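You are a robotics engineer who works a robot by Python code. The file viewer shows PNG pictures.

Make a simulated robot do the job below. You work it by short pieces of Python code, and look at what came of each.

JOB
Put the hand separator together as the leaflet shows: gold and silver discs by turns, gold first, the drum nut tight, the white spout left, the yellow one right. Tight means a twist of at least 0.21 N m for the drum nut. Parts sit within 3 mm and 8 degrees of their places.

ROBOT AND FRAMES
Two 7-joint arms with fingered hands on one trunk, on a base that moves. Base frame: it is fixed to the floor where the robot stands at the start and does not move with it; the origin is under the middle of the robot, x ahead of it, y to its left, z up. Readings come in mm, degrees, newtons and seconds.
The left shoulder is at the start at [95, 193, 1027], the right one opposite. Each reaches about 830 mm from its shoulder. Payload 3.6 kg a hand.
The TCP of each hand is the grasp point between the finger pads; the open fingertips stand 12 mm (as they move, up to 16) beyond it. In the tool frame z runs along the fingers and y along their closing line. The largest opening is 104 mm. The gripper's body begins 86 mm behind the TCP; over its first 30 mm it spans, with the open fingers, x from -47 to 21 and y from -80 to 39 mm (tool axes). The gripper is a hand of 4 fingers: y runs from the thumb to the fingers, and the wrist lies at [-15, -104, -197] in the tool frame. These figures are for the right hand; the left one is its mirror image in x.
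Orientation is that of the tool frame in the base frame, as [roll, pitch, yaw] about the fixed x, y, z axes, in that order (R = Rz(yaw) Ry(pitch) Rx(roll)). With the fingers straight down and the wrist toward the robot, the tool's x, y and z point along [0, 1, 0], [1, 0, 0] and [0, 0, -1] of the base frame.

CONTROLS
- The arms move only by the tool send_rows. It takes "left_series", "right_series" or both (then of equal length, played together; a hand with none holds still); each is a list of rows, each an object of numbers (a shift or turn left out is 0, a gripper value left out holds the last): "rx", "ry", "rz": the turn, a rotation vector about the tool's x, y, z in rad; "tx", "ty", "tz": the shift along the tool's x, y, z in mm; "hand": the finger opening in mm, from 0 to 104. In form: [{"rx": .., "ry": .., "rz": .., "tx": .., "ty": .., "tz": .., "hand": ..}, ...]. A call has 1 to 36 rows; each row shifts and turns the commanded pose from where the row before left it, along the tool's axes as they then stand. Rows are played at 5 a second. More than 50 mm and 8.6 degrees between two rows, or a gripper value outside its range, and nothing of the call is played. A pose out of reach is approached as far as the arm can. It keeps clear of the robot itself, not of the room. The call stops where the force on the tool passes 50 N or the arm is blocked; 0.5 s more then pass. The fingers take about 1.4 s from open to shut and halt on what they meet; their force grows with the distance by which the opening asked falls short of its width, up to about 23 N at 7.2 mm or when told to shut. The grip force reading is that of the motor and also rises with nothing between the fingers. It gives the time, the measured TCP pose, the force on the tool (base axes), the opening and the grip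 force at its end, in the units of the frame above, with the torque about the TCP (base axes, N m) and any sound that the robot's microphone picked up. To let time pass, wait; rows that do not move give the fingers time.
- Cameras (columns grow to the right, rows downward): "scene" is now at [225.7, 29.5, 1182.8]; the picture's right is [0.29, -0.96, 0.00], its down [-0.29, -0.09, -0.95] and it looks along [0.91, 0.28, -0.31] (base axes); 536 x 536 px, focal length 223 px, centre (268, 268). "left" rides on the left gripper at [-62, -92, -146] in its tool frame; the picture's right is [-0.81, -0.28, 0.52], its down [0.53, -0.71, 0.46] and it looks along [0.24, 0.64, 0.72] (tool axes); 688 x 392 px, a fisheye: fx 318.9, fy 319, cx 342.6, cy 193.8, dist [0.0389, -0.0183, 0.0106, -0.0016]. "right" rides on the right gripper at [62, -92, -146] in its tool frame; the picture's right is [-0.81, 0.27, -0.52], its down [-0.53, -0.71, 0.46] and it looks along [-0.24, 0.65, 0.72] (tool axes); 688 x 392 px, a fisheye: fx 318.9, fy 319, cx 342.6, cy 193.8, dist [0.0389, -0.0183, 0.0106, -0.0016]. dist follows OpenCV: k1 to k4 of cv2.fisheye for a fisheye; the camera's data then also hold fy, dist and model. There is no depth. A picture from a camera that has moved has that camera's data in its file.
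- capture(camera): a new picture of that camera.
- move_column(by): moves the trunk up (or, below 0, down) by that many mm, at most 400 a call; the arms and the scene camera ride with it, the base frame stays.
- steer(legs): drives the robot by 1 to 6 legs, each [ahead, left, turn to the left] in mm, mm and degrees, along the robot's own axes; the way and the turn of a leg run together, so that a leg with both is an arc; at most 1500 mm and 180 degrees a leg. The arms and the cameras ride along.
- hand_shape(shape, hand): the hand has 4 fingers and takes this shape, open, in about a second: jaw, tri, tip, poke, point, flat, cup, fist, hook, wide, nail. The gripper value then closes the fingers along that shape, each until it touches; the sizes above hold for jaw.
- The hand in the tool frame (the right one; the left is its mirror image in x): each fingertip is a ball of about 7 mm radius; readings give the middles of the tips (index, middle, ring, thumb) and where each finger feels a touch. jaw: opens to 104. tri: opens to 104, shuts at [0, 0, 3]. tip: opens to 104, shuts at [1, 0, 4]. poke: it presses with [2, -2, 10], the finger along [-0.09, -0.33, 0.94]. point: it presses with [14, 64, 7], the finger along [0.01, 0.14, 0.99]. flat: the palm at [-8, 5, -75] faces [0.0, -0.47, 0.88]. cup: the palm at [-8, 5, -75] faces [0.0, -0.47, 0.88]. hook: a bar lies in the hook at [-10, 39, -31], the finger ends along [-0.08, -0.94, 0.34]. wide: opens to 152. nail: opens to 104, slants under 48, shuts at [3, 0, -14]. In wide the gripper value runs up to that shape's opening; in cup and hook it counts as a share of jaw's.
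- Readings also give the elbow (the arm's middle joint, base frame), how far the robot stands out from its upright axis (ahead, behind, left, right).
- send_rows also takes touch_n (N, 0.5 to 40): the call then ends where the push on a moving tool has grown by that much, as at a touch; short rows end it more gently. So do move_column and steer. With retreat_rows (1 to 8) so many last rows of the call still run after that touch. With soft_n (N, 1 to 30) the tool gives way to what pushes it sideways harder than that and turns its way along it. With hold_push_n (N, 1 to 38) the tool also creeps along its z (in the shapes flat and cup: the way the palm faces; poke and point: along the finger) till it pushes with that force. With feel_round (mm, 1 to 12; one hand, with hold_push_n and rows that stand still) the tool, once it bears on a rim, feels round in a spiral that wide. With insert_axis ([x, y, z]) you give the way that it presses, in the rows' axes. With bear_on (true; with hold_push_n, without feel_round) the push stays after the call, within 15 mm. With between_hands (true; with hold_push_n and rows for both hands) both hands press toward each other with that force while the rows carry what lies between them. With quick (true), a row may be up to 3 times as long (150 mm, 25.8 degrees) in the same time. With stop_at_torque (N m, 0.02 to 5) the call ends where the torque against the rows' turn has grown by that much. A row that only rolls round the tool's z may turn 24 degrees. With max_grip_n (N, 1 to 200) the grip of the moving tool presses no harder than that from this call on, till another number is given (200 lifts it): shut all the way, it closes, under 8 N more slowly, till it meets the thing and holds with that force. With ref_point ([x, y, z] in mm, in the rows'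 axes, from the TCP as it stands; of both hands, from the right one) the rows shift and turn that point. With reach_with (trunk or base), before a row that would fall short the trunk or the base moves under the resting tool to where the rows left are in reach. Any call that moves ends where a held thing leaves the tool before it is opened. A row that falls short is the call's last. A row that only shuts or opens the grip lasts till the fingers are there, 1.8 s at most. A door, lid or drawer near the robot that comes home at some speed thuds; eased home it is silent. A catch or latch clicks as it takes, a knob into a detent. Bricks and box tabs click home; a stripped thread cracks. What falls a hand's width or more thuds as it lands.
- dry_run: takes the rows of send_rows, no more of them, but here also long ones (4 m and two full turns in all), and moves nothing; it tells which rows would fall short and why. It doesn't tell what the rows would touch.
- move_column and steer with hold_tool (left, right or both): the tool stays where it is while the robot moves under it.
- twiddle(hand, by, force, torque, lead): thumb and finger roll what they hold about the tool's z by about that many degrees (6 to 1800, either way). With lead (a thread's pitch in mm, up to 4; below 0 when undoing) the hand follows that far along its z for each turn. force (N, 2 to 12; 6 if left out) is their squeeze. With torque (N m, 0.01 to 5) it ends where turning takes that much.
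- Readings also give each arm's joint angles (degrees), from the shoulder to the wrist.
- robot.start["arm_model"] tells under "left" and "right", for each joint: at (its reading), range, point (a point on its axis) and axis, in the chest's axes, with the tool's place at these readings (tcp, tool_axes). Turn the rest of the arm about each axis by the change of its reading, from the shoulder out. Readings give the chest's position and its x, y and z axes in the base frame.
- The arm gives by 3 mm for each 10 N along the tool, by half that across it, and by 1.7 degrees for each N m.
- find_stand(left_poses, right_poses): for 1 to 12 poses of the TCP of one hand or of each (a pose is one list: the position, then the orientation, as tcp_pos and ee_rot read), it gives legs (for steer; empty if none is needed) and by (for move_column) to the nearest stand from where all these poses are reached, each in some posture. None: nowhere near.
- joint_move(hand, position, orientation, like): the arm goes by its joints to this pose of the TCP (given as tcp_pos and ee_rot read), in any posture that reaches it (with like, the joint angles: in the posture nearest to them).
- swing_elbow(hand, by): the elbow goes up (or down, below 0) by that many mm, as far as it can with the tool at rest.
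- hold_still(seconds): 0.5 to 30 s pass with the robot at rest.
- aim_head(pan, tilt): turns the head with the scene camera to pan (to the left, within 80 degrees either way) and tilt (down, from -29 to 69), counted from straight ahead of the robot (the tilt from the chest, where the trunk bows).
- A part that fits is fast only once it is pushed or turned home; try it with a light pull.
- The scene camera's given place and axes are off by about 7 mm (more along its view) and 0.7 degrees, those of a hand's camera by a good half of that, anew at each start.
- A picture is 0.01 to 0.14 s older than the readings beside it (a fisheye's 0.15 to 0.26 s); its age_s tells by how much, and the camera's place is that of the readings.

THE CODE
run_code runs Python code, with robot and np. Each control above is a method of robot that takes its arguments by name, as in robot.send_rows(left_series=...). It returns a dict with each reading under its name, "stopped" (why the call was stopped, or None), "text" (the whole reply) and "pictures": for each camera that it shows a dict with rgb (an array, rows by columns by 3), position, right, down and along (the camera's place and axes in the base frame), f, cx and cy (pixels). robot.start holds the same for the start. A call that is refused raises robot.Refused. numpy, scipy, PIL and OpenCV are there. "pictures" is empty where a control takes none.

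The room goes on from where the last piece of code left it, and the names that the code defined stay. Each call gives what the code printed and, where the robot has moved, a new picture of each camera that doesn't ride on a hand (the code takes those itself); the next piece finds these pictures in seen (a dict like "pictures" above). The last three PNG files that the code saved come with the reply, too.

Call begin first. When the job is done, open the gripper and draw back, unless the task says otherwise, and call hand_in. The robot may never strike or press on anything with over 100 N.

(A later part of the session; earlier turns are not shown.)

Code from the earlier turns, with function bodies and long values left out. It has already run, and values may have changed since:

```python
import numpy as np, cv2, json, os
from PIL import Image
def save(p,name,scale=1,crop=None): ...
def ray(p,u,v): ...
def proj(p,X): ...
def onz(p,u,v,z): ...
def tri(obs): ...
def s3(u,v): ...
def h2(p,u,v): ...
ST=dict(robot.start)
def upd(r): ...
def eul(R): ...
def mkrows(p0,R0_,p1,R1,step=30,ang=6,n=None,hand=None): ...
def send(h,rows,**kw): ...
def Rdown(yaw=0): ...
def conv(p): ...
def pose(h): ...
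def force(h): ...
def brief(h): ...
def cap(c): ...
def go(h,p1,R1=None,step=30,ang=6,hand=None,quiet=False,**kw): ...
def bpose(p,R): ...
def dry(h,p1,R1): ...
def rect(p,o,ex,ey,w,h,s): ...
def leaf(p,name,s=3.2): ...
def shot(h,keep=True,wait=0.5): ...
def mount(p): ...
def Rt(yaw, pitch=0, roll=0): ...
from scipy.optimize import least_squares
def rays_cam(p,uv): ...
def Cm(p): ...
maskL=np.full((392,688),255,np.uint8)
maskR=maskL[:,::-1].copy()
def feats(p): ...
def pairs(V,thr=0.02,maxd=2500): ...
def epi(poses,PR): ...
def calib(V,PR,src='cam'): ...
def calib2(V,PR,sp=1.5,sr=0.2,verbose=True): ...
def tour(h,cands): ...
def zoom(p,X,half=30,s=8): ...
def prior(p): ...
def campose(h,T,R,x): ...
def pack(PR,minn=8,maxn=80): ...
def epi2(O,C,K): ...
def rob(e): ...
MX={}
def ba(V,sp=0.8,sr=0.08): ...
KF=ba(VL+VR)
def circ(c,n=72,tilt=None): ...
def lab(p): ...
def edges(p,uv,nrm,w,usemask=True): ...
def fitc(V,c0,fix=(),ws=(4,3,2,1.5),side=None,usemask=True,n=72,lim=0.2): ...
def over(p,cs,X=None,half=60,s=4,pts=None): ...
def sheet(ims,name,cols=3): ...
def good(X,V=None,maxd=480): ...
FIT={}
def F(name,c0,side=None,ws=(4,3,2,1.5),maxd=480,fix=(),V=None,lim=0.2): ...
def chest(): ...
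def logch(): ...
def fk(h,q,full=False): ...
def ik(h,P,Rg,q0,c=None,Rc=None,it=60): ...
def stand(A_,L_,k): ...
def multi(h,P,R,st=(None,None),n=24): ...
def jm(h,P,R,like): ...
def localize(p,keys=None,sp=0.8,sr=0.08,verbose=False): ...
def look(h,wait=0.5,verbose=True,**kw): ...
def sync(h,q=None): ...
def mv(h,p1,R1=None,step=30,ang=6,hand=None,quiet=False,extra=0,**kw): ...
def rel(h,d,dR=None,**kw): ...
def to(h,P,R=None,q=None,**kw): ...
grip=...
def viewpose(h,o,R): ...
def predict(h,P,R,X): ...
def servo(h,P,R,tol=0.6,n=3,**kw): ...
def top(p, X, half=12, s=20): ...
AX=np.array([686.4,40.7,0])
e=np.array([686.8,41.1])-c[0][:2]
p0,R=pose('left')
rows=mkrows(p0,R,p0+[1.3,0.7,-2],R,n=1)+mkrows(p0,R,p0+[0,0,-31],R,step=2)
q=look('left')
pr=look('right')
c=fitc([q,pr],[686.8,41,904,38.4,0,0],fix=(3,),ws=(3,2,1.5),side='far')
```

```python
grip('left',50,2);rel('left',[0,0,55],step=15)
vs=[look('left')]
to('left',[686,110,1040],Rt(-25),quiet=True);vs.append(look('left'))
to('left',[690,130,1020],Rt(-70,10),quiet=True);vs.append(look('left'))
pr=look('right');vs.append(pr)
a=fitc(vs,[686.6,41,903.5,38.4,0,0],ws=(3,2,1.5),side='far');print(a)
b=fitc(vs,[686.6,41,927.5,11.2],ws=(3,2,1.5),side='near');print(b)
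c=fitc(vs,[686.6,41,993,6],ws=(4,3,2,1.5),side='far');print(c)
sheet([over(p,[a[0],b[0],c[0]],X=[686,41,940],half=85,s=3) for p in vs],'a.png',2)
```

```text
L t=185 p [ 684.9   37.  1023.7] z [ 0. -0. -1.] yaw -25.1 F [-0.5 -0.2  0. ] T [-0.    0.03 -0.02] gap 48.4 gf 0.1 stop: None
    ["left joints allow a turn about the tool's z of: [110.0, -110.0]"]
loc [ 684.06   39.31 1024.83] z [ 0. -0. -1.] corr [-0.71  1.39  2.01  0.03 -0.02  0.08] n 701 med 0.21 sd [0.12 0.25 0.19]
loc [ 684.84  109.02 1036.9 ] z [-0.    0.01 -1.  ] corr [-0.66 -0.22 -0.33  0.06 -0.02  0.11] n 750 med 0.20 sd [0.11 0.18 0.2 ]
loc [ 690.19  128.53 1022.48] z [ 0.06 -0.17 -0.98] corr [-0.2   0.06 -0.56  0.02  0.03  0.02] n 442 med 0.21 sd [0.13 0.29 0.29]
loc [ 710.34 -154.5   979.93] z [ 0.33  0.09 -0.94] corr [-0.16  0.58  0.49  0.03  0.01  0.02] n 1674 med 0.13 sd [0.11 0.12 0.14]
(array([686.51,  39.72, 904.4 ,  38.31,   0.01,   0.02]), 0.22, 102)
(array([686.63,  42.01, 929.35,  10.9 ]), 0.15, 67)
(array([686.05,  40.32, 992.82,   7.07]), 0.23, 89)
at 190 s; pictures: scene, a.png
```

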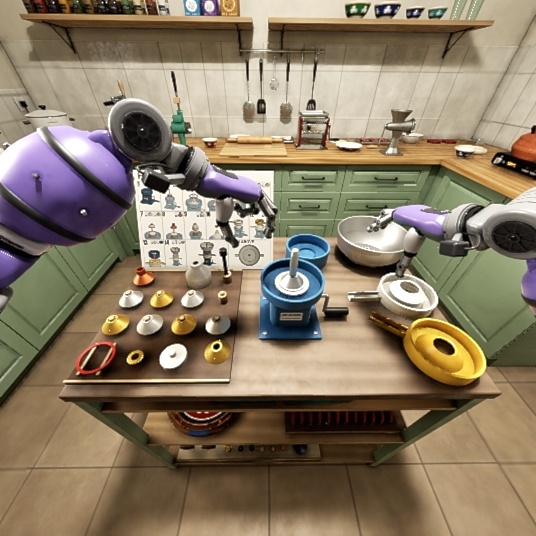

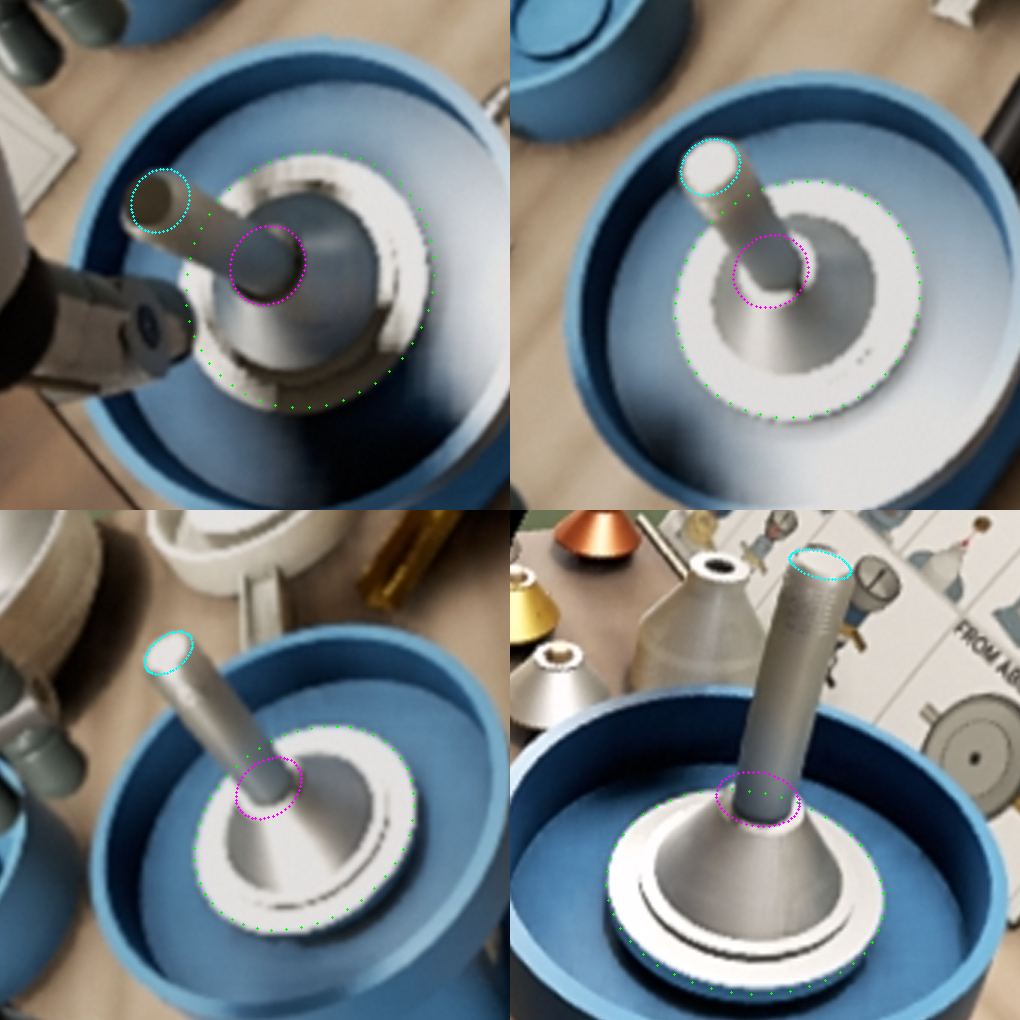

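```python
cv2.fillPoly(maskL,[np.array([[300,150],[345,170],[368,240],[385,320],[395,350],[300,350]])],0);maskR[:]=maskL[:,::-1]
to('left',[620,330,1020],Rt(-50),quiet=True,hand=84)
R=Rt(-80);print(dry('left',[567.5,461.6,800],R)[0])
to('left',[567.5,461.6,900],R);q=look('left')
log=[]
for d in([2,0,0],[0,2,0],[0,0,-5],[0,0,0],[-1,-1,0],[0,0,-5],[1,0,0],[0,0,0],[-2,0,0],[0,0,-15]):
    rd=pose('left')[0];cm=prior(q)[0]*2-rd if False else None
    p0,R0_=pose('left');send('left',mkrows(p0,R0_,p0+d,R0_,n=1))
    q2=look('left',verbose=False)
    print(d,'move err',(q2['tcp']-q['tcp']-d).round(2),'read noise before',(rd-q['tcp']).round(2),'after',(pose('left')[0]-q2['tcp']).round(2),q2['n'],q2['sd'][:3].round(2));q=q2
save(q,'a.png',2)
```

```text
every row is in reach
L t=194 p [569.5 462.4 897.4] z [ 0. -0. -1.] yaw -80.1 F [-0.8 -0.7  0.5] T [ 0.02  0.03 -0.01] gap 85.4 gf 0.1 stop: None
    ["left joints allow a turn about the tool's z of: [120.0, -150.0]"]
loc [569.25 462.75 898.42] z [ 0. -0. -1.] corr [-0.21  0.98  0.43 -0.03  0.01  0.01] n 365 med 0.14 sd [0.2  0.23 0.22]
[2, 0, 0] move err [ 0.26 -0.33  0.18] read noise before [ 0.26 -0.25 -0.82] after [ 0.45 -0.13  0.01] 375 [0.17 0.21 0.22]
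[0, 2, 0] move err [ 0.15 -1.3  -0.2 ] read noise before [ 0.45 -0.13  0.01] after [-0.02 -0.11 -0.2 ] 365 [0.19 0.21 0.23]
[0, 0, -5] move err [0.06 0.3  0.94] read noise before [-0.02 -0.11 -0.2 ] after [ 0.13 -0.05  0.37] 339 [0.19 0.24 0.25]
[0, 0, 0] move err [-0.21  0.03  0.04] read noise before [ 0.13 -0.05  0.37] after [0.37 0.02 0.32] 367 [0.19 0.22 0.24]
[-1, -1, 0] move err [ 1.05  0.07 -1.  ] read noise before [0.37 0.02 0.32] after [ 0.22 -0.8   0.32] 366 [0.2  0.24 0.24]
[0, 0, -5] move err [ 0.11 -0.5   0.3 ] read noise before [ 0.22 -0.8   0.32] after [ 0.04 -0.9   0.92] 402 [0.2  0.21 0.22]
[1, 0, 0] move err [-0.06  0.28  0.1 ] read noise before [ 0.04 -0.9   0.92] after [ 0.21 -0.26  0.62] 401 [0.2  0.22 0.23]
[0, 0, 0] move err [ 0.   -0.04  0.04] read noise before [ 0.21 -0.26  0.62] after [ 0.17 -0.31  0.58] 416 [0.19 0.22 0.23]
[-2, 0, 0] move err [ 0.06 -0.07 -0.24] read noise before [ 0.17 -0.31  0.58] after [-1.01 -0.25  0.43] 403 [0.18 0.22 0.23]
[0, 0, -15] move err [-1.94 -0.68 -0.26] read noise before [-1.01 -0.25  0.43] after [-0.   -0.23 -1.72] 464 [0.18 0.21 0.23]
at 204 s; pictures: scene, a.png
```

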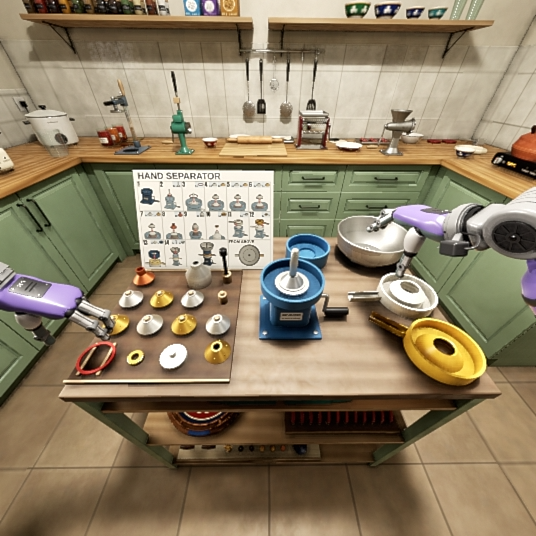

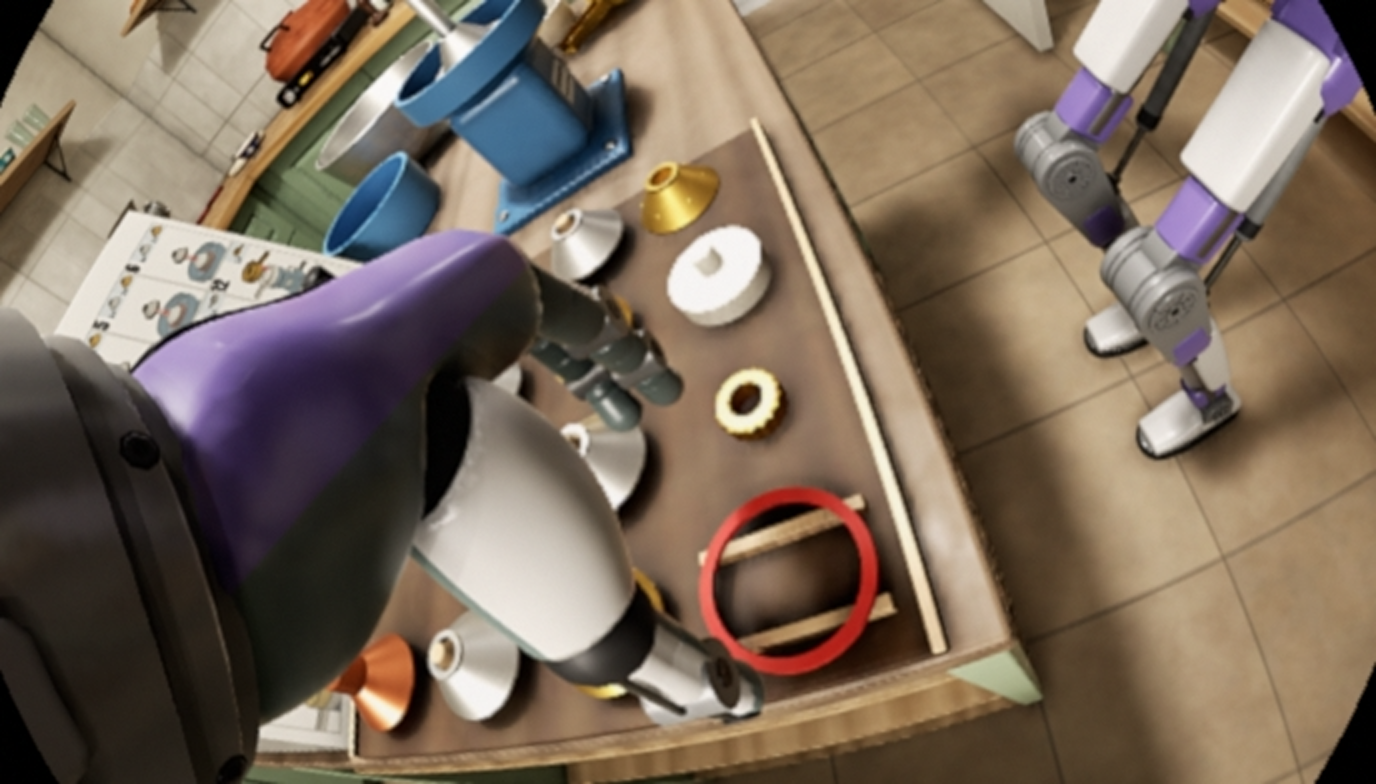

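```python
RING=np.array([567.5,461.6,0])
to('left',RING+[0,0,818],R,q=q,step=15);q=look('left')
c=fitc([q],[567.5,461.6,798.5,36],fix=(2,3),ws=(3,2,1.5),side='far');print(c)
tgt=np.array([c[0][0],c[0][1],800.3])
to('left',tgt,R,q=q,step=4,touch_n=3);q=look('left');print(ST['left_fingertips'])
save(q,'a.png',2)
```

```text
L t=206 p [566.6 462.2 818.6] z [ 0.    0.01 -1.  ] yaw -80.1 F [-0.6 -1.2  0.7] T [ 0.03 -0.03  0.01] gap 85.4 gf 0.1 stop: None
    ["left joints allow a turn about the tool's z of: [120.0, -50.0]"]
loc [566.88 463.56 818.43] z [-0.    0.01 -1.  ] corr [ 0.02  1.08 -0.07  0.01 -0.04  0.01] n 533 med 0.13 sd [0.25 0.25 0.29]
(array([567.23, 461.9 , 798.5 ,  36.  ]), 0.04, 7)
L t=207 p [566.2 458.6 800.8] z [-0.   -0.01 -1.  ] yaw -80.1 F [-0.7 -0.4  1. ] T [-0.05 -0.02 -0.03] gap 85.3 gf 0.0 stop: None
    ["left joints allow a turn about the tool's z of: [120.0, -50.0]", 'left_touch: [-, [11.8, 50.4, 11.6], -, -]']
loc [566.68 460.78 799.71] z [-0.   -0.01 -1.  ] corr [ 0.06  0.66 -0.39 -0.04 -0.07 -0.08] n 509 med 0.12 sd [0.24 0.25 0.26]
[[-9.0, 48.8, 4.0], [9.2, 48.7, 4.0], [24.6, -7.6, -56.1], [0.0, -49.9, 2.2]]
at 208 s; pictures: scene, a.png
```

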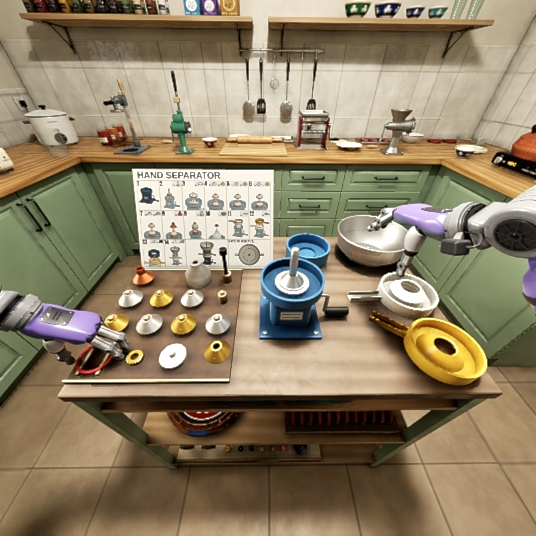

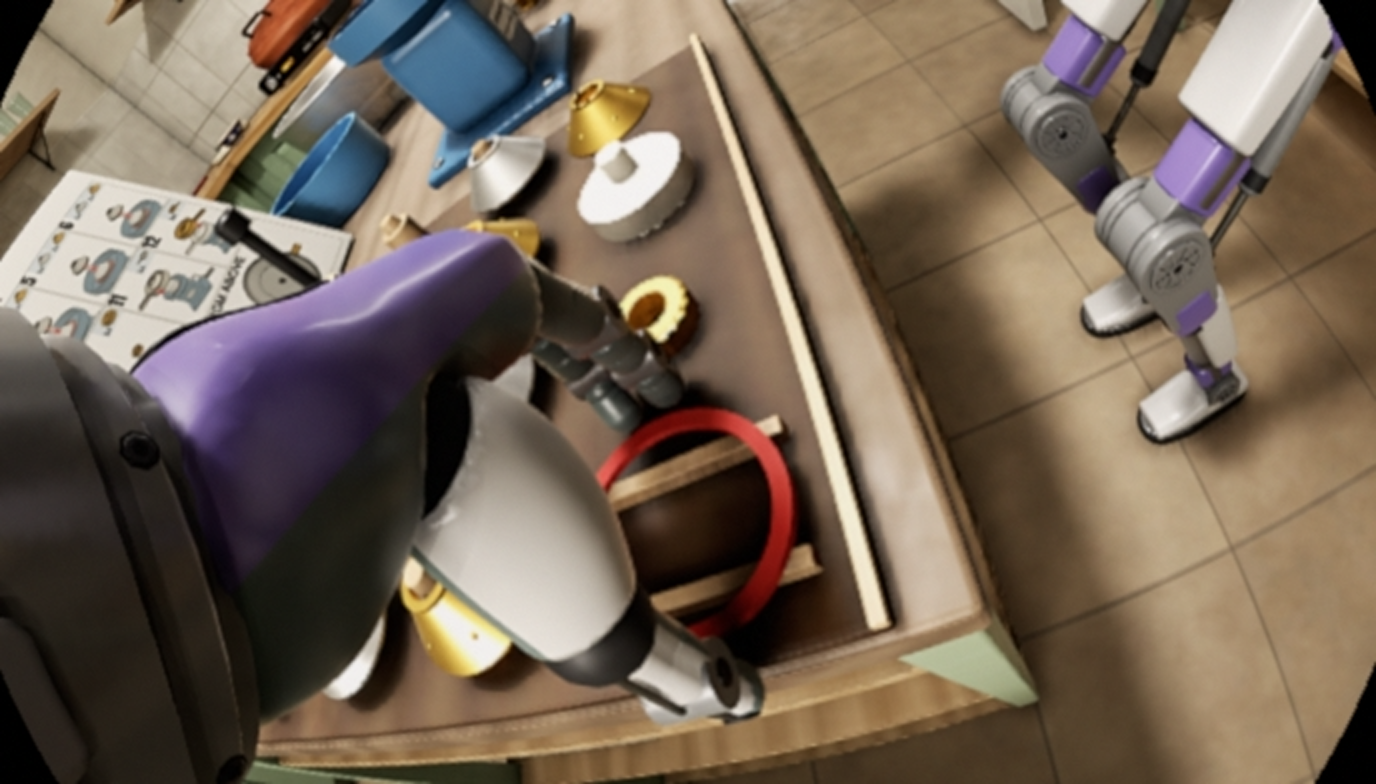

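```python
grip('left',40,1,max_grip_n=5);upd(robot.hold_still(seconds=0.6));brief('left');print(ST['left_fingertips'])
rel('left',[0,0,32],step=5);print(ST['left_fingertips'])
q=look('left')
c=fitc([q],[q['tcp'][0],q['tcp'][1],q['tcp'][2]-1.5,36,0,0],fix=(3,),ws=(4,3,2,1.5),usemask=False,side='far');print(c,q['R'].T@(c[0][:3]-q['tcp']))
Image.fromarray(over(q,[c[0]],half=100,s=5)).save('a.png')
```

```text
L t=210 p [566.2 458.7 801.1] z [-0.   -0.01 -1.  ] yaw -79.9 F [0.2 0.2 1.1] T [-0.04 -0.01  0.  ] gap 66.5 gf 4.8 stop: None
    ['left_mean force: [0.2, 0.17, 0.6]', 'left_touch: [[-7.2, 35.2, 4.4], [9.7, 37.2, 4.7], -, [-0.3, -35.1, 2.7]]']
[[-8.6, 40.0, 3.6], [8.8, 39.5, 4.4], [25.3, -5.3, -64.2], [0.2, -41.4, 2.7]]
L t=212 p [567.2 461.1 832.6] z [-0.   -0.01 -1.  ] yaw -79.9 F [-0.1  0.  -0.7] T [0.05 0.02 0.  ] gap 66.5 gf 5.2 stop: None
    ["left joints allow a turn about the tool's z of: [120.0, -50.0]", 'left_touch: [[-7.2, 34.8, 3.6], [8.6, 35.0, 3.7], -, [0.7, -35.2, 3.1]]']
[[-8.6, 40.0, 3.6], [8.8, 39.5, 4.4], [25.3, -5.3, -64.2], [0.2, -41.4, 2.7]]
loc [567.72 461.89 831.79] z [-0.   -0.01 -1.  ] corr [-0.17  0.54 -0.14 -0.01 -0.05 -0.07] n 513 med 0.15 sd [0.26 0.25 0.25]
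(array([611.28, 382.9 , 739.41,  36.  ,   0.48,   0.31]), 0.15, 16) [29.27 84.95 92.73]
at 212 s; pictures: scene, a.png
```

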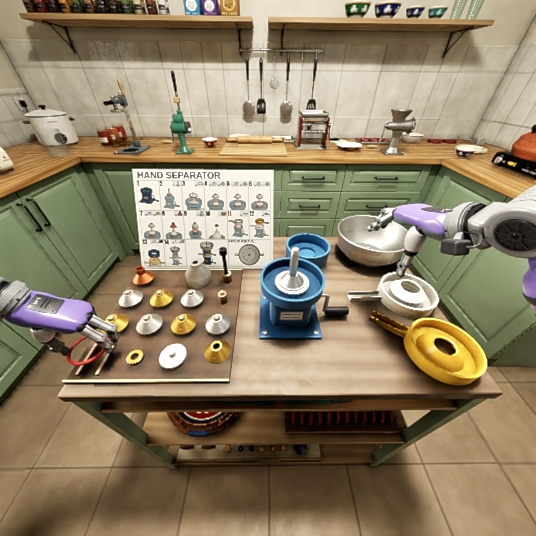

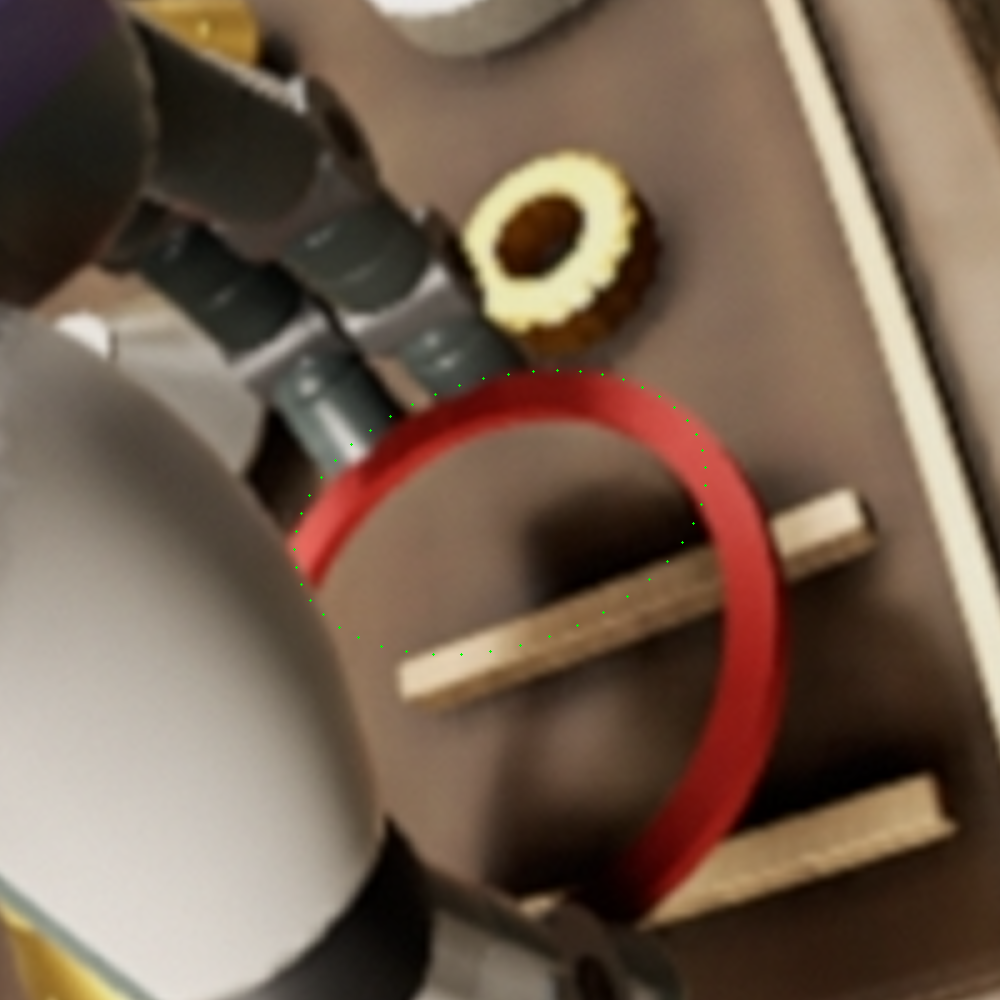

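```python
rin=F('rim_in',[686.4,40.7,918.6,66],ws=(2,1.5),side='far',V=KF[:21])
LM=[(np.array([686.4,40.7,918.6,71.0]),'far'),(np.array([686.4,40.7,918.6,66.0]),'all'),(np.array([686.5,40.7,893.8,66.0]),'far')]
def setpose(p,T,R):
    o,C=campose(p['hand'],T,R,MX[p['hand']]);q=dict(p);q.update(position=o,right=C[:,0],down=C[:,1],along=C[:,2],tcp=T,R=R);return q
def rimfix(q,verbose=True,lm=None):
    lab(q);T0=q['tcp'].copy();d=np.zeros(3);Tp=prior_cache=q['tcp']-q['dy'][:3]
    for w in(3,2,1.5):
        p=setpose(q,T0+d,q['R']);D=[]
        for c,side in (lm or LM):
            X=circ(c,120);uv=proj(p,X);tg=np.roll(uv,-1,0)-np.roll(uv,1,0);nr=np.stack([tg[:,1],-tg[:,0]],1);nr/=np.linalg.norm(nr,axis=1)[:,None]
            e,ok=edges(p,uv,nr,w)
            if side=='far':
                rad=X[:,:2]-c[:2];tc=(p['position']-X)[:,:2];ok&=(rad*tc).sum(1)<0
            D.append((X[ok],e[ok],nr[ok]))
        X,e,nr=[np.vstack([x[i] for x in D]) for i in range(3)]
        f=lambda d:np.concatenate([rob(((proj(p0,X-d)-e)*nr).sum(1)/0.4),(T0+d-Tp)/1.0,d/0.8])
        p0=setpose(q,T0,q['R']);s=least_squares(f,d);d=s.x
    if verbose: print('rimfix',d.round(2),'->',(T0+d).round(2),'vs prior',(T0+d-Tp).round(2),len(X),'med %.2f'%np.median(np.abs(((proj(p0,X-d)-e)*nr).sum(1))))
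    return setpose(q,T0+d,q['R'])
def lookh(h,verbose=True,wait=0.5): return rimfix(look(h,verbose=False,wait=wait),verbose)
rel('left',[0,0,100],step=20,quiet=True)
RP=Rt(-45)
to('left',[620,280,1040],Rt(-60),step=20,quiet=True)
to('left',AX+[0,0,1040],RP,step=20);to('left',AX+[0,0,1010],RP,step=15)
q=lookh('left');pr=lookh('right',wait=0)
T=q['tcp'];c=fitc([q,pr],[T[0],T[1],T[2]-1.5,36,0,0],fix=(3,),ws=(3,2,1.5),usemask=False,side='far');print(c,q['R'].T@(c[0][:3]-q['tcp']))
sheet([over(p,[c[0]],half=110,s=3) for p in(q,pr)],'a.png',2)
```

```text
rim_in (array([686.45,  40.64, 918.31,  65.75]), 0.24, 295) 8
L t=220 p [ 687.6   41.9 1040.7] z [ 0.   -0.01 -1.  ] yaw -44.8 F [-0.1 -0.1 -1.1] T [0.03 0.   0.  ] gap 66.4 gf 4.5 stop: None
    ["left joints allow a turn about the tool's z of: [90.0, -130.0]", 'left_touch: [[-6.5, 35.4, 4.4], [9.1, 34.6, 3.9], -, [0.1, -35.1, 3.3]]']
L t=221 p [ 683.4   40.8 1009.4] z [-0.01  0.   -1.  ] yaw -44.7 F [ 0.1  0.3 -0.7] T [-0.02 -0.    0.  ] gap 66.4 gf 5.2 stop: None
    ["left joints allow a turn about the tool's z of: [90.0, -130.0]", 'left_touch: [[-7.3, 35.1, 4.2], [9.2, 35.3, 5.0], -, [-0.2, -35.0, 2.7]]']
rimfix [-0.04 -0.58  0.22] -> [ 683.11   40.09 1009.89] vs prior [-0.07 -0.21  0.39] 118 med 0.24
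rimfix [-0.71 -0.47  0.47] -> [ 709.51 -154.86  980.5 ] vs prior [-0.93  0.2   1.14] 210 med 0.23
(array([ 683.64,   41.03, 1008.95,   36.  ,   -0.04,   -0.02]), 0.07, 34) [ 1.04 -0.27  0.93]
at 221 s; pictures: scene, a.png
```

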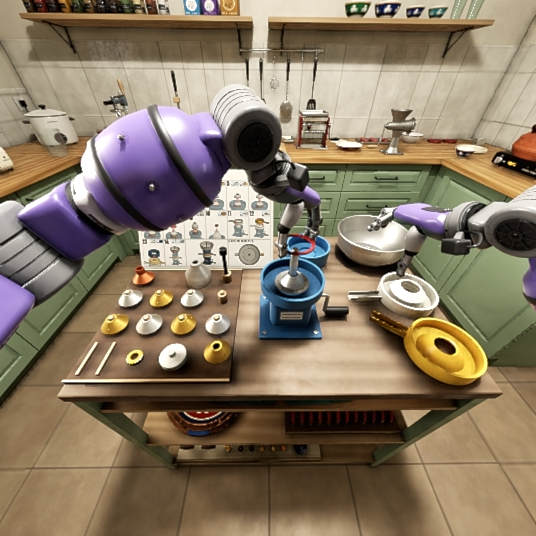

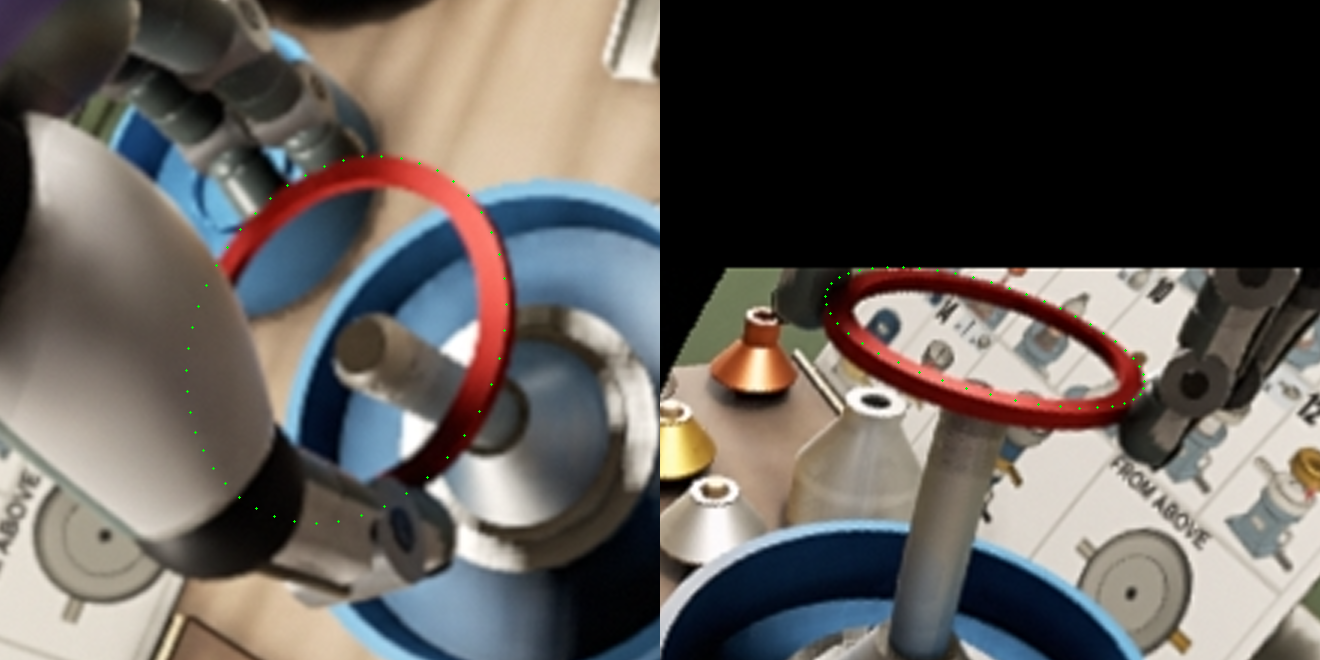

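```python
e=AX[:2]-c[0][:2]
rel('left',[e[0],e[1],-15],step=8);rel('left',[0,0,-62],step=5,touch_n=2.5)
def ringfit():
    q=lookh('left');pr=lookh('right',wait=0,verbose=False)
    T=q['tcp'];c=fitc([q,pr],[T[0],T[1],T[2]-1.5,36,0,0],fix=(3,),ws=(3,2,1.5),usemask=False,side='far');print(c,q['R'].T@(c[0][:3]-q['tcp']))
    sheet([over(p,[c[0]],half=110,s=3) for p in(q,pr)],'a.png',2);return q,pr,c[0]
q,pr,c=ringfit()
```

```text
L t=222 p [687.   40.3 994. ] z [-0.01  0.   -1.  ] yaw -44.7 F [-0.2  1.   0.3] T [ 0.01 -0.01  0.  ] gap 66.4 gf 4.8 stop: None
    ["left joints allow a turn about the tool's z of: [90.0, -130.0]", 'left_touch: [[-7.3, 35.1, 4.1], [9.2, 34.7, 3.7], -, [0.5, -34.8, 2.9]]']
L t=225 p [687.6  40.9 933.1] z [-0.01  0.   -1.  ] yaw -44.7 F [ 0.2  0.3 -0.1] T [ 0.02 -0.01  0.01] gap 66.3 gf 4.7 stop: None
    ["left joints allow a turn about the tool's z of: [90.0, -140.0]", 'left_touch: [[-7.4, 33.7, 2.1], [9.3, 33.4, 3.9], -, [0.4, -34.9, 2.8]]']
rimfix [ 0.17 -0.42 -1.96] -> [685.56  40.9  933.66] vs prior [-1.66 -0.94  0.48] 95 med 0.23
(array([686.08,  41.4 , 931.9 ,  36.  ,  -0.01,   0.  ]), 0.13, 46) [0.74 0.03 1.76]
at 226 s; pictures: scene, a.png
```

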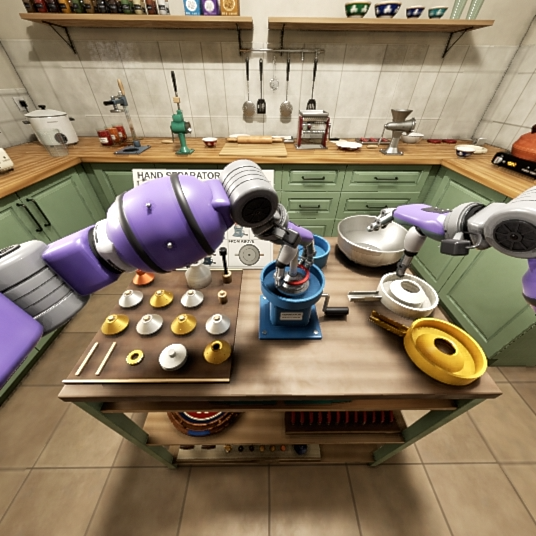

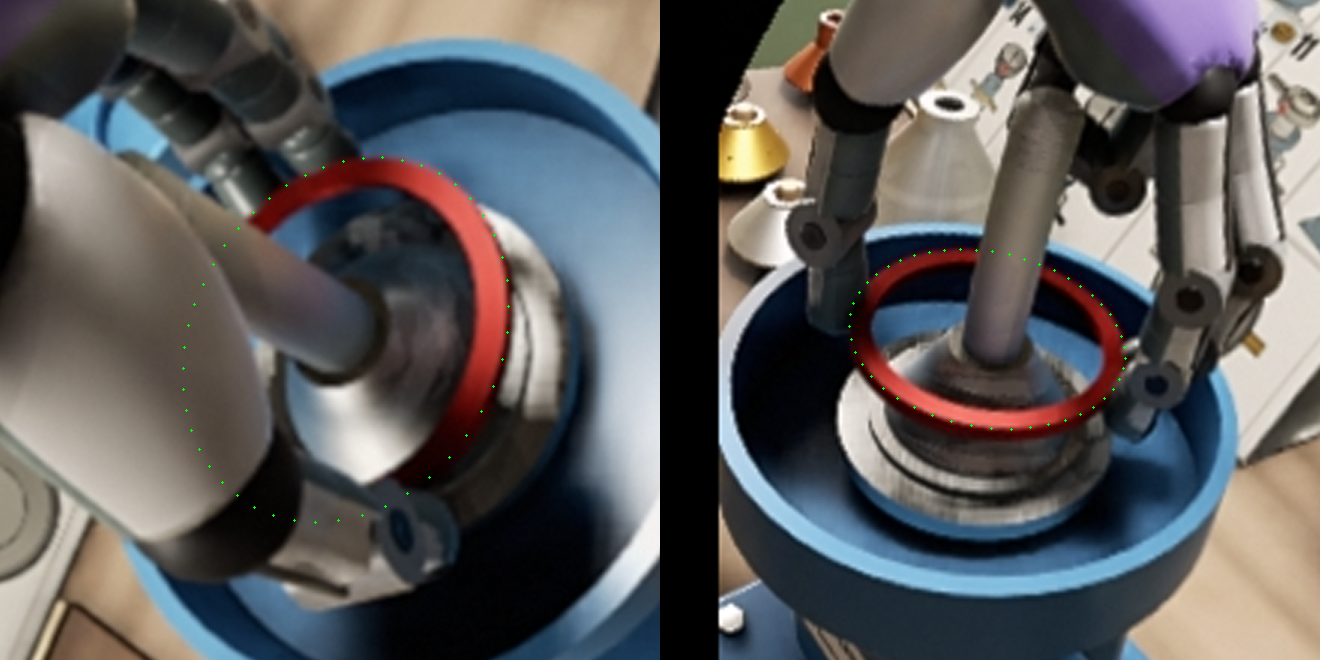

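```python
rel('left',[0.2,-0.5,-21],step=1.5,touch_n=2)
q,pr,c=ringfit()
```

```text
resync
L t=229 p [687.5  41.  914.4] z [-0.01  0.   -1.  ] yaw -44.7 F [ 0.5 -0.2  1.8] T [ 0.03 -0.02  0.01] gap 66.3 gf 4.7 stop: stopped in row 15 (left hand): the force on the tool changed by as much as was asked; the commanded pose now lies on the row's line, as far along as the tool got
    ["left joints allow a turn about the tool's z of: [90.0, -140.0]", "stopped in row 15 (left hand): the force on the tool changed by as much as was asked; the commanded pose now lies on the row's line, as far along as the tool got", 'left_touch: [[-7.4, 34.9, 6.0], [8.6, 34.2, 4.1], -, [-0.2, -35.2, 4.0]]']
rimfix [ 0.33  0.32 -0.21] -> [687.46  40.21 915.11] vs prior [-0.32 -0.57  0.59] 95 med 0.24
(array([687.04,  40.29, 913.45,  36.  ,   0.01,   0.01]), 0.13, 39) [-0.23 -0.34  1.66]
at 230 s; pictures: scene, a.png
```

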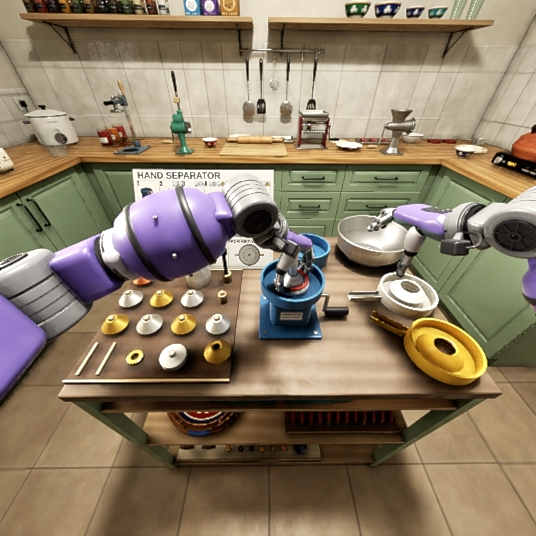

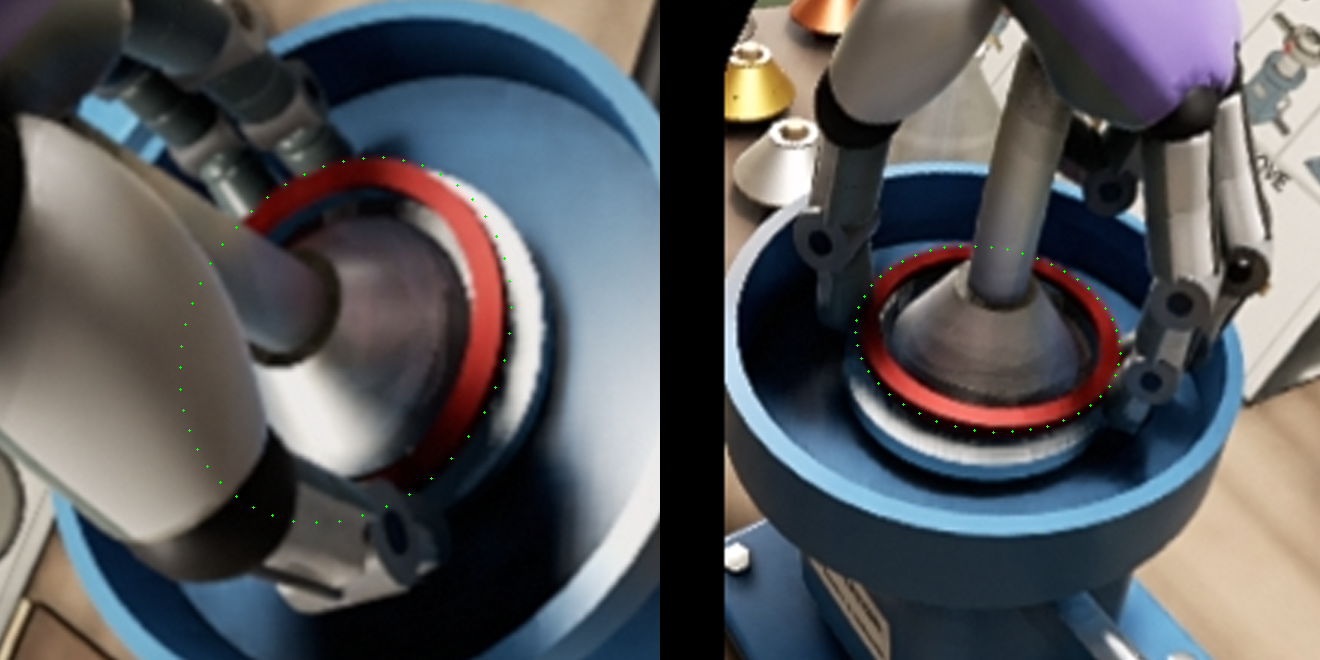

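```python
send('left',[{'hand':70},{'hand':73},{'hand':76},{'hand':78},{}]);brief('left')
rel('left',[0,0,100],step=12,touch_n=5)
q=lookh('left');pr=lookh('right',wait=0)
c=fitc([q,pr],[686.5,40.5,907.8,36,0,0],fix=(3,),ws=(3,2,1.5),side='far');print(c)
ci=fitc([q,pr],[686.5,40.5,907.8,30.3,0,0],fix=(3,),ws=(2,1.5),side='near');print(ci)
sheet([zoom(p,[686,41,910],70,5) for p in(q,pr)],'a.png',2)
```

```text
L t=232 p [687.6  41.  913.9] z [-0.01  0.   -1.  ] yaw -44.7 F [0.3 0.1 0.2] T [-0.03  0.02  0.  ] gap 78.3 gf 0.1 stop: None
    ["left joints allow a turn about the tool's z of: [90.0, -140.0]", 'left_mean force: [0.14, 0.13, 0.31]']
L t=236 p [ 687.1   40.2 1013.2] z [-0.01  0.   -1.  ] yaw -44.7 F [ 1.  -0.3 -0.8] T [-0.03  0.05  0.01] gap 78.3 gf 0.1 stop: None
    ["left joints allow a turn about the tool's z of: [90.0, -130.0]"]
rimfix [-0.01 -0.58  0.26] -> [ 686.13   39.91 1012.97] vs prior [-1.3  -0.62  0.46] 129 med 0.24
rimfix [-0.69 -0.36  0.49] -> [ 709.57 -154.79  980.43] vs prior [-0.92  0.25  1.01] 208 med 0.24
(array([686.36,  41.61, 908.7 ,  36.  ,   0.02,  -0.03]), 0.21, 42)
(array([686.4 ,  40.51, 908.42,  30.3 ,  -0.02,   0.  ]), 0.07, 52)
at 236 s; pictures: scene, a.png
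```

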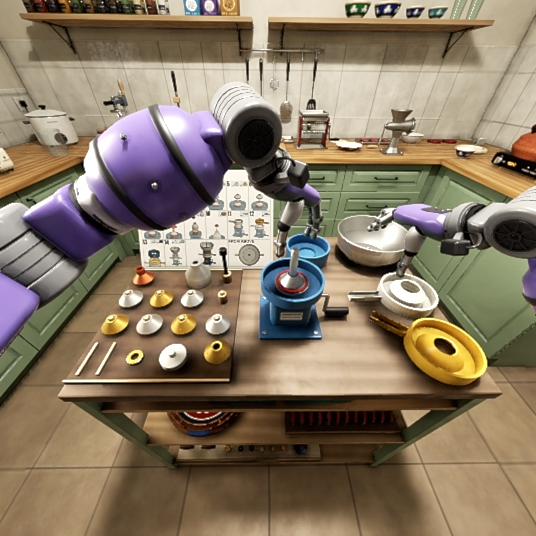

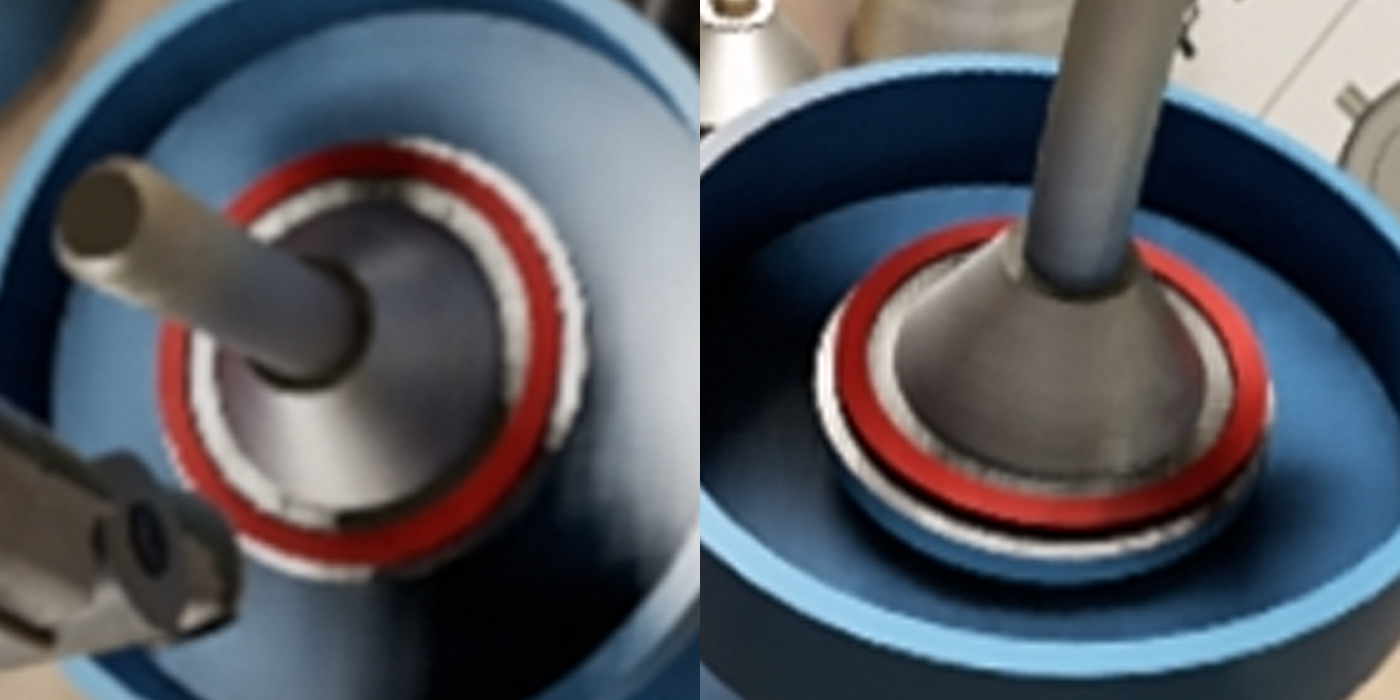

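```python
RD=Rt(-45)
def fitdisc(V,T,dz=2.0,tilt=True,usemask=False,ws=(3,2,1.5)):
    # rim circle + top circle on one axis; x = rim centre(3), tilt(2)
    x=np.array([T[0],T[1],T[2]-dz,0,0.]);x0=x.copy()
    def pts(x):
        n=np.array([-x[3],-x[4],1.]);n/=np.linalg.norm(n);e1=np.cross([0,1,0],n);e1/=np.linalg.norm(e1);e2=np.cross(n,e1)
        t=np.linspace(0,2*np.pi,72,endpoint=False);u=np.cos(t)[:,None]*e1+np.sin(t)[:,None]*e2
        return [x[:3]+29.1*u,x[:3]+21.2*n+12.3*u],u
    for p in V: lab(p)
    for w in ws:
        D=[];P,u=pts(x)
        for p in V:
            for k in(0,1):
                X=P[k];uv=proj(p,X);tg=np.roll(uv,-1,0)-np.roll(uv,1,0);nr=np.stack([tg[:,1],-tg[:,0]],1);nr/=np.linalg.norm(nr,axis=1)[:,None]
                e,ok=edges(p,uv,nr,w,False);tc=p['position']-X;tc/=np.linalg.norm(tc,axis=1)[:,None]
                if k==0: ok&=((u*tc).sum(1)*0.77+tc[:,2]*0.64)>0.05
                if p['hand']=='left':
                    m=maskL if usemask else maskT
                    ok&=m[np.clip(uv[:,1].astype(int),0,391),np.clip(uv[:,0].astype(int),0,687)]>0
                D.append((p,k,e,nr,ok))
        def f(x):
            P,u=pts(x);return np.concatenate([rob(((proj(p,P[k])-e)*nr).sum(1)[ok]/0.4) for p,k,e,nr,ok in D]+[(x[:3]-x0[:3])/3,x[3:]/(0.08 if tilt else 0.002)])
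        s=least_squares(f,x);x=s.x
    P,u=pts(x);return x,P[1].mean(0),np.vstack(P)
maskT=np.full((392,688),255,np.uint8);cv2.fillPoly(maskT,[np.array([[0,145],[225,108],[265,112],[275,180],[310,230],[325,280],[385,300],[385,391],[0,391]])],0)
def dots(p,P,X,half=70,s=5):
    u,v=proj(p,X)[0];im=zoom(p,X,half,s).copy()
    for q_ in proj(p,P[::2]): cv2.circle(im,(int(round((q_[0]-u+half)*s)),int(round((q_[1]-v+half)*s))),1,(0,255,0),-1)
    return im
def pick_disc(k,R=RD,zg=801.5,F_=5):
    C=FIT[k][0][:2]
    z=max(pose('left')[0][2],1015)
    to('left',[C[0],C[1],z],R,hand=72,quiet=True)
    to('left',[C[0],C[1],845],R,step=25,quiet=True);q=look('left')
    to('left',[C[0],C[1],815],R,q=q,step=8,touch_n=3,quiet=True);q=look('left')
    to('left',[C[0],C[1],zg],R,q=q,step=4,touch_n=3);q=look('left')
    e=np.array([C[0],C[1],zg])-q['tcp']
    if np.linalg.norm(e[:2])>1.6 or abs(e[2])>1.2:
        to('left',[C[0],C[1],zg],R,q=q,step=4,touch_n=3);q=look('left')
    grip('left',30,1,max_grip_n=F_);upd(robot.hold_still(seconds=0.6));brief('left')
    rel('left',[0,0,36],step=4);q=look('left')
    x,tp,P=fitdisc([q],q['tcp'],dz=zg-799.2);print('in hand',(q['R'].T@(x[:3]-q['tcp'])).round(2),'tilt',np.degrees(x[3:]).round(1))
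    Image.fromarray(dots(q,P,x[:3],90,5)).save('a.png');return q
q=pick_disc('G1')
```

```text
loc [650.94 294.42 846.42] z [-0. -0. -1.] corr [-0.99 -0.77  0.49 -0.12 -0.05 -0.05] n 1451 med 0.13 sd [0.1  0.08 0.12]
loc [649.52 298.71 814.79] z [ 0.01 -0.   -1.  ] corr [-0.48 -0.32 -0.27 -0.03  0.07 -0.02] n 1243 med 0.15 sd [0.14 0.11 0.13]
L t=246 p [651.1 296.3 801.7] z [-0.  0. -1.] yaw -45.3 F [ 0.3 -0.1 -0.5] T [-0.   -0.01  0.03] gap 73.1 gf 0.1 stop: None
    ["left joints allow a turn about the tool's z of: [170.0, -160.0]"]
loc [650.48 296.13 802.09] z [-0. -0. -1.] corr [-0.91  0.05  0.6  -0.03 -0.05  0.  ] n 1044 med 0.15 sd [0.15 0.13 0.14]
L t=248 p [651.  296.4 801.7] z [-0.  0. -1.] yaw -45.3 F [-0.1  1.  -0.2] T [-0.   -0.01  0.03] gap 31.3 gf 0.1 stop: None
    ['left_mean force: [-0.02, 0.14, -0.09]']
L t=250 p [649.4 296.2 836.5] z [-0.  0. -1.] yaw -45.3 F [-0.1  0.2  0.3] T [-0.01  0.04  0.02] gap 31.3 gf 0.0 stop: None
    ["left joints allow a turn about the tool's z of: [170.0, -160.0]"]
loc [649.3  296.62 836.97] z [-0. -0. -1.] corr [ 1.44  0.31  0.17 -0.05 -0.09 -0.  ] n 1418 med 0.13 sd [0.1  0.08 0.13]
in hand [-1.32 -1.01  0.34] tilt [-0.8  0.2]
at 251 s; pictures: scene, a.png
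```

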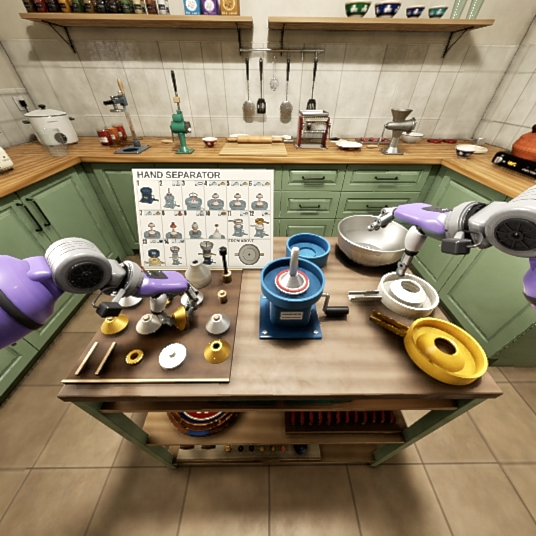

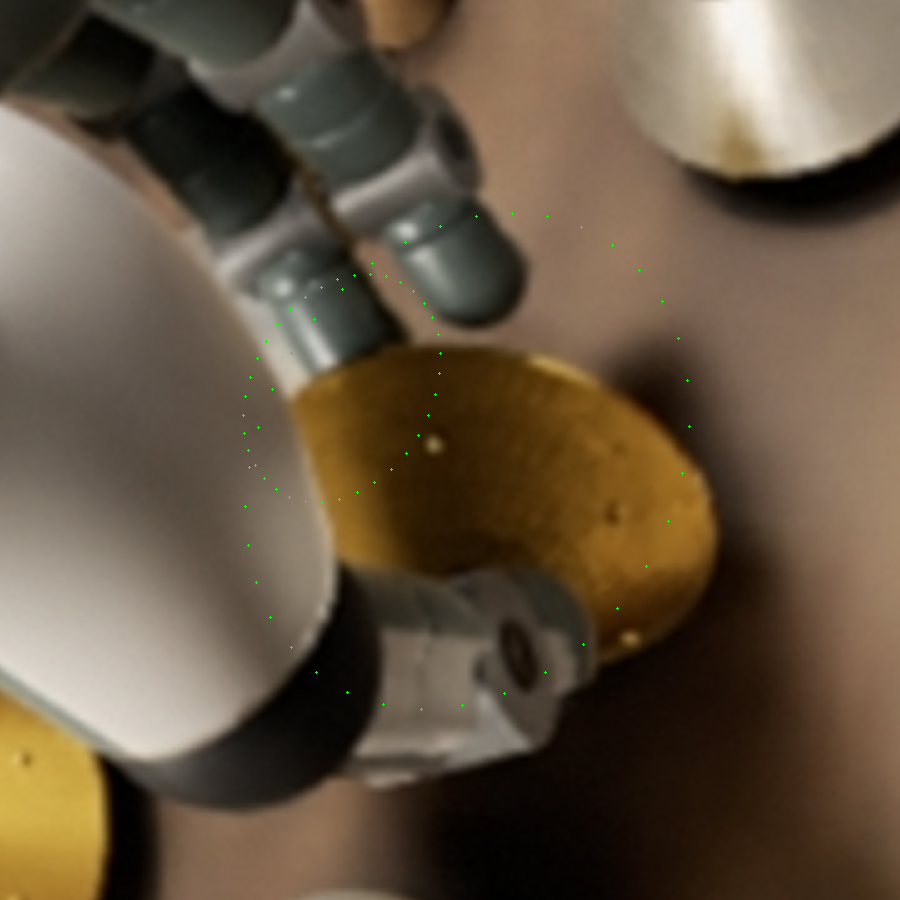

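```python
save(q,'a.png',2)
rel('left',[0,0,60],step=15,hand=72);q1=look('left')
to('left',[640,380,900],Rt(-20),quiet=True);q2=look('left')
to('left',[660,390,900],Rt(-75),quiet=True);q3=look('left')
sheet([zoom(p,[650,297,805],60,4) for p in(q1,q2,q3)],'b.png',3)
```

```text
L t=252 p [649.7 296.8 895.8] z [-0.  0. -1.] yaw -45.3 F [ 0.  -0.3 -0.3] T [ 0.01 -0.    0.  ] gap 70.6 gf 0.1 stop: None
    ["left joints allow a turn about the tool's z of: [170.0, -160.0]"]
loc [648.2  297.43 895.45] z [-0. -0. -1.] corr [-0.49  0.97 -0.08 -0.01 -0.07  0.08] n 1582 med 0.11 sd [0.09 0.07 0.1 ]
loc [638.68 380.62 901.46] z [-0.  0. -1.] corr [0.41 0.3  0.01 0.01 0.02 0.02] n 2118 med 0.11 sd [0.06 0.07 0.09]
loc [661.87 389.22 900.36] z [-0. -0. -1.] corr [ 0.26  0.84  0.27 -0.08 -0.02 -0.08] n 631 med 0.16 sd [0.13 0.09 0.13]
at 257 s; pictures: scene, a.png, b.png
```

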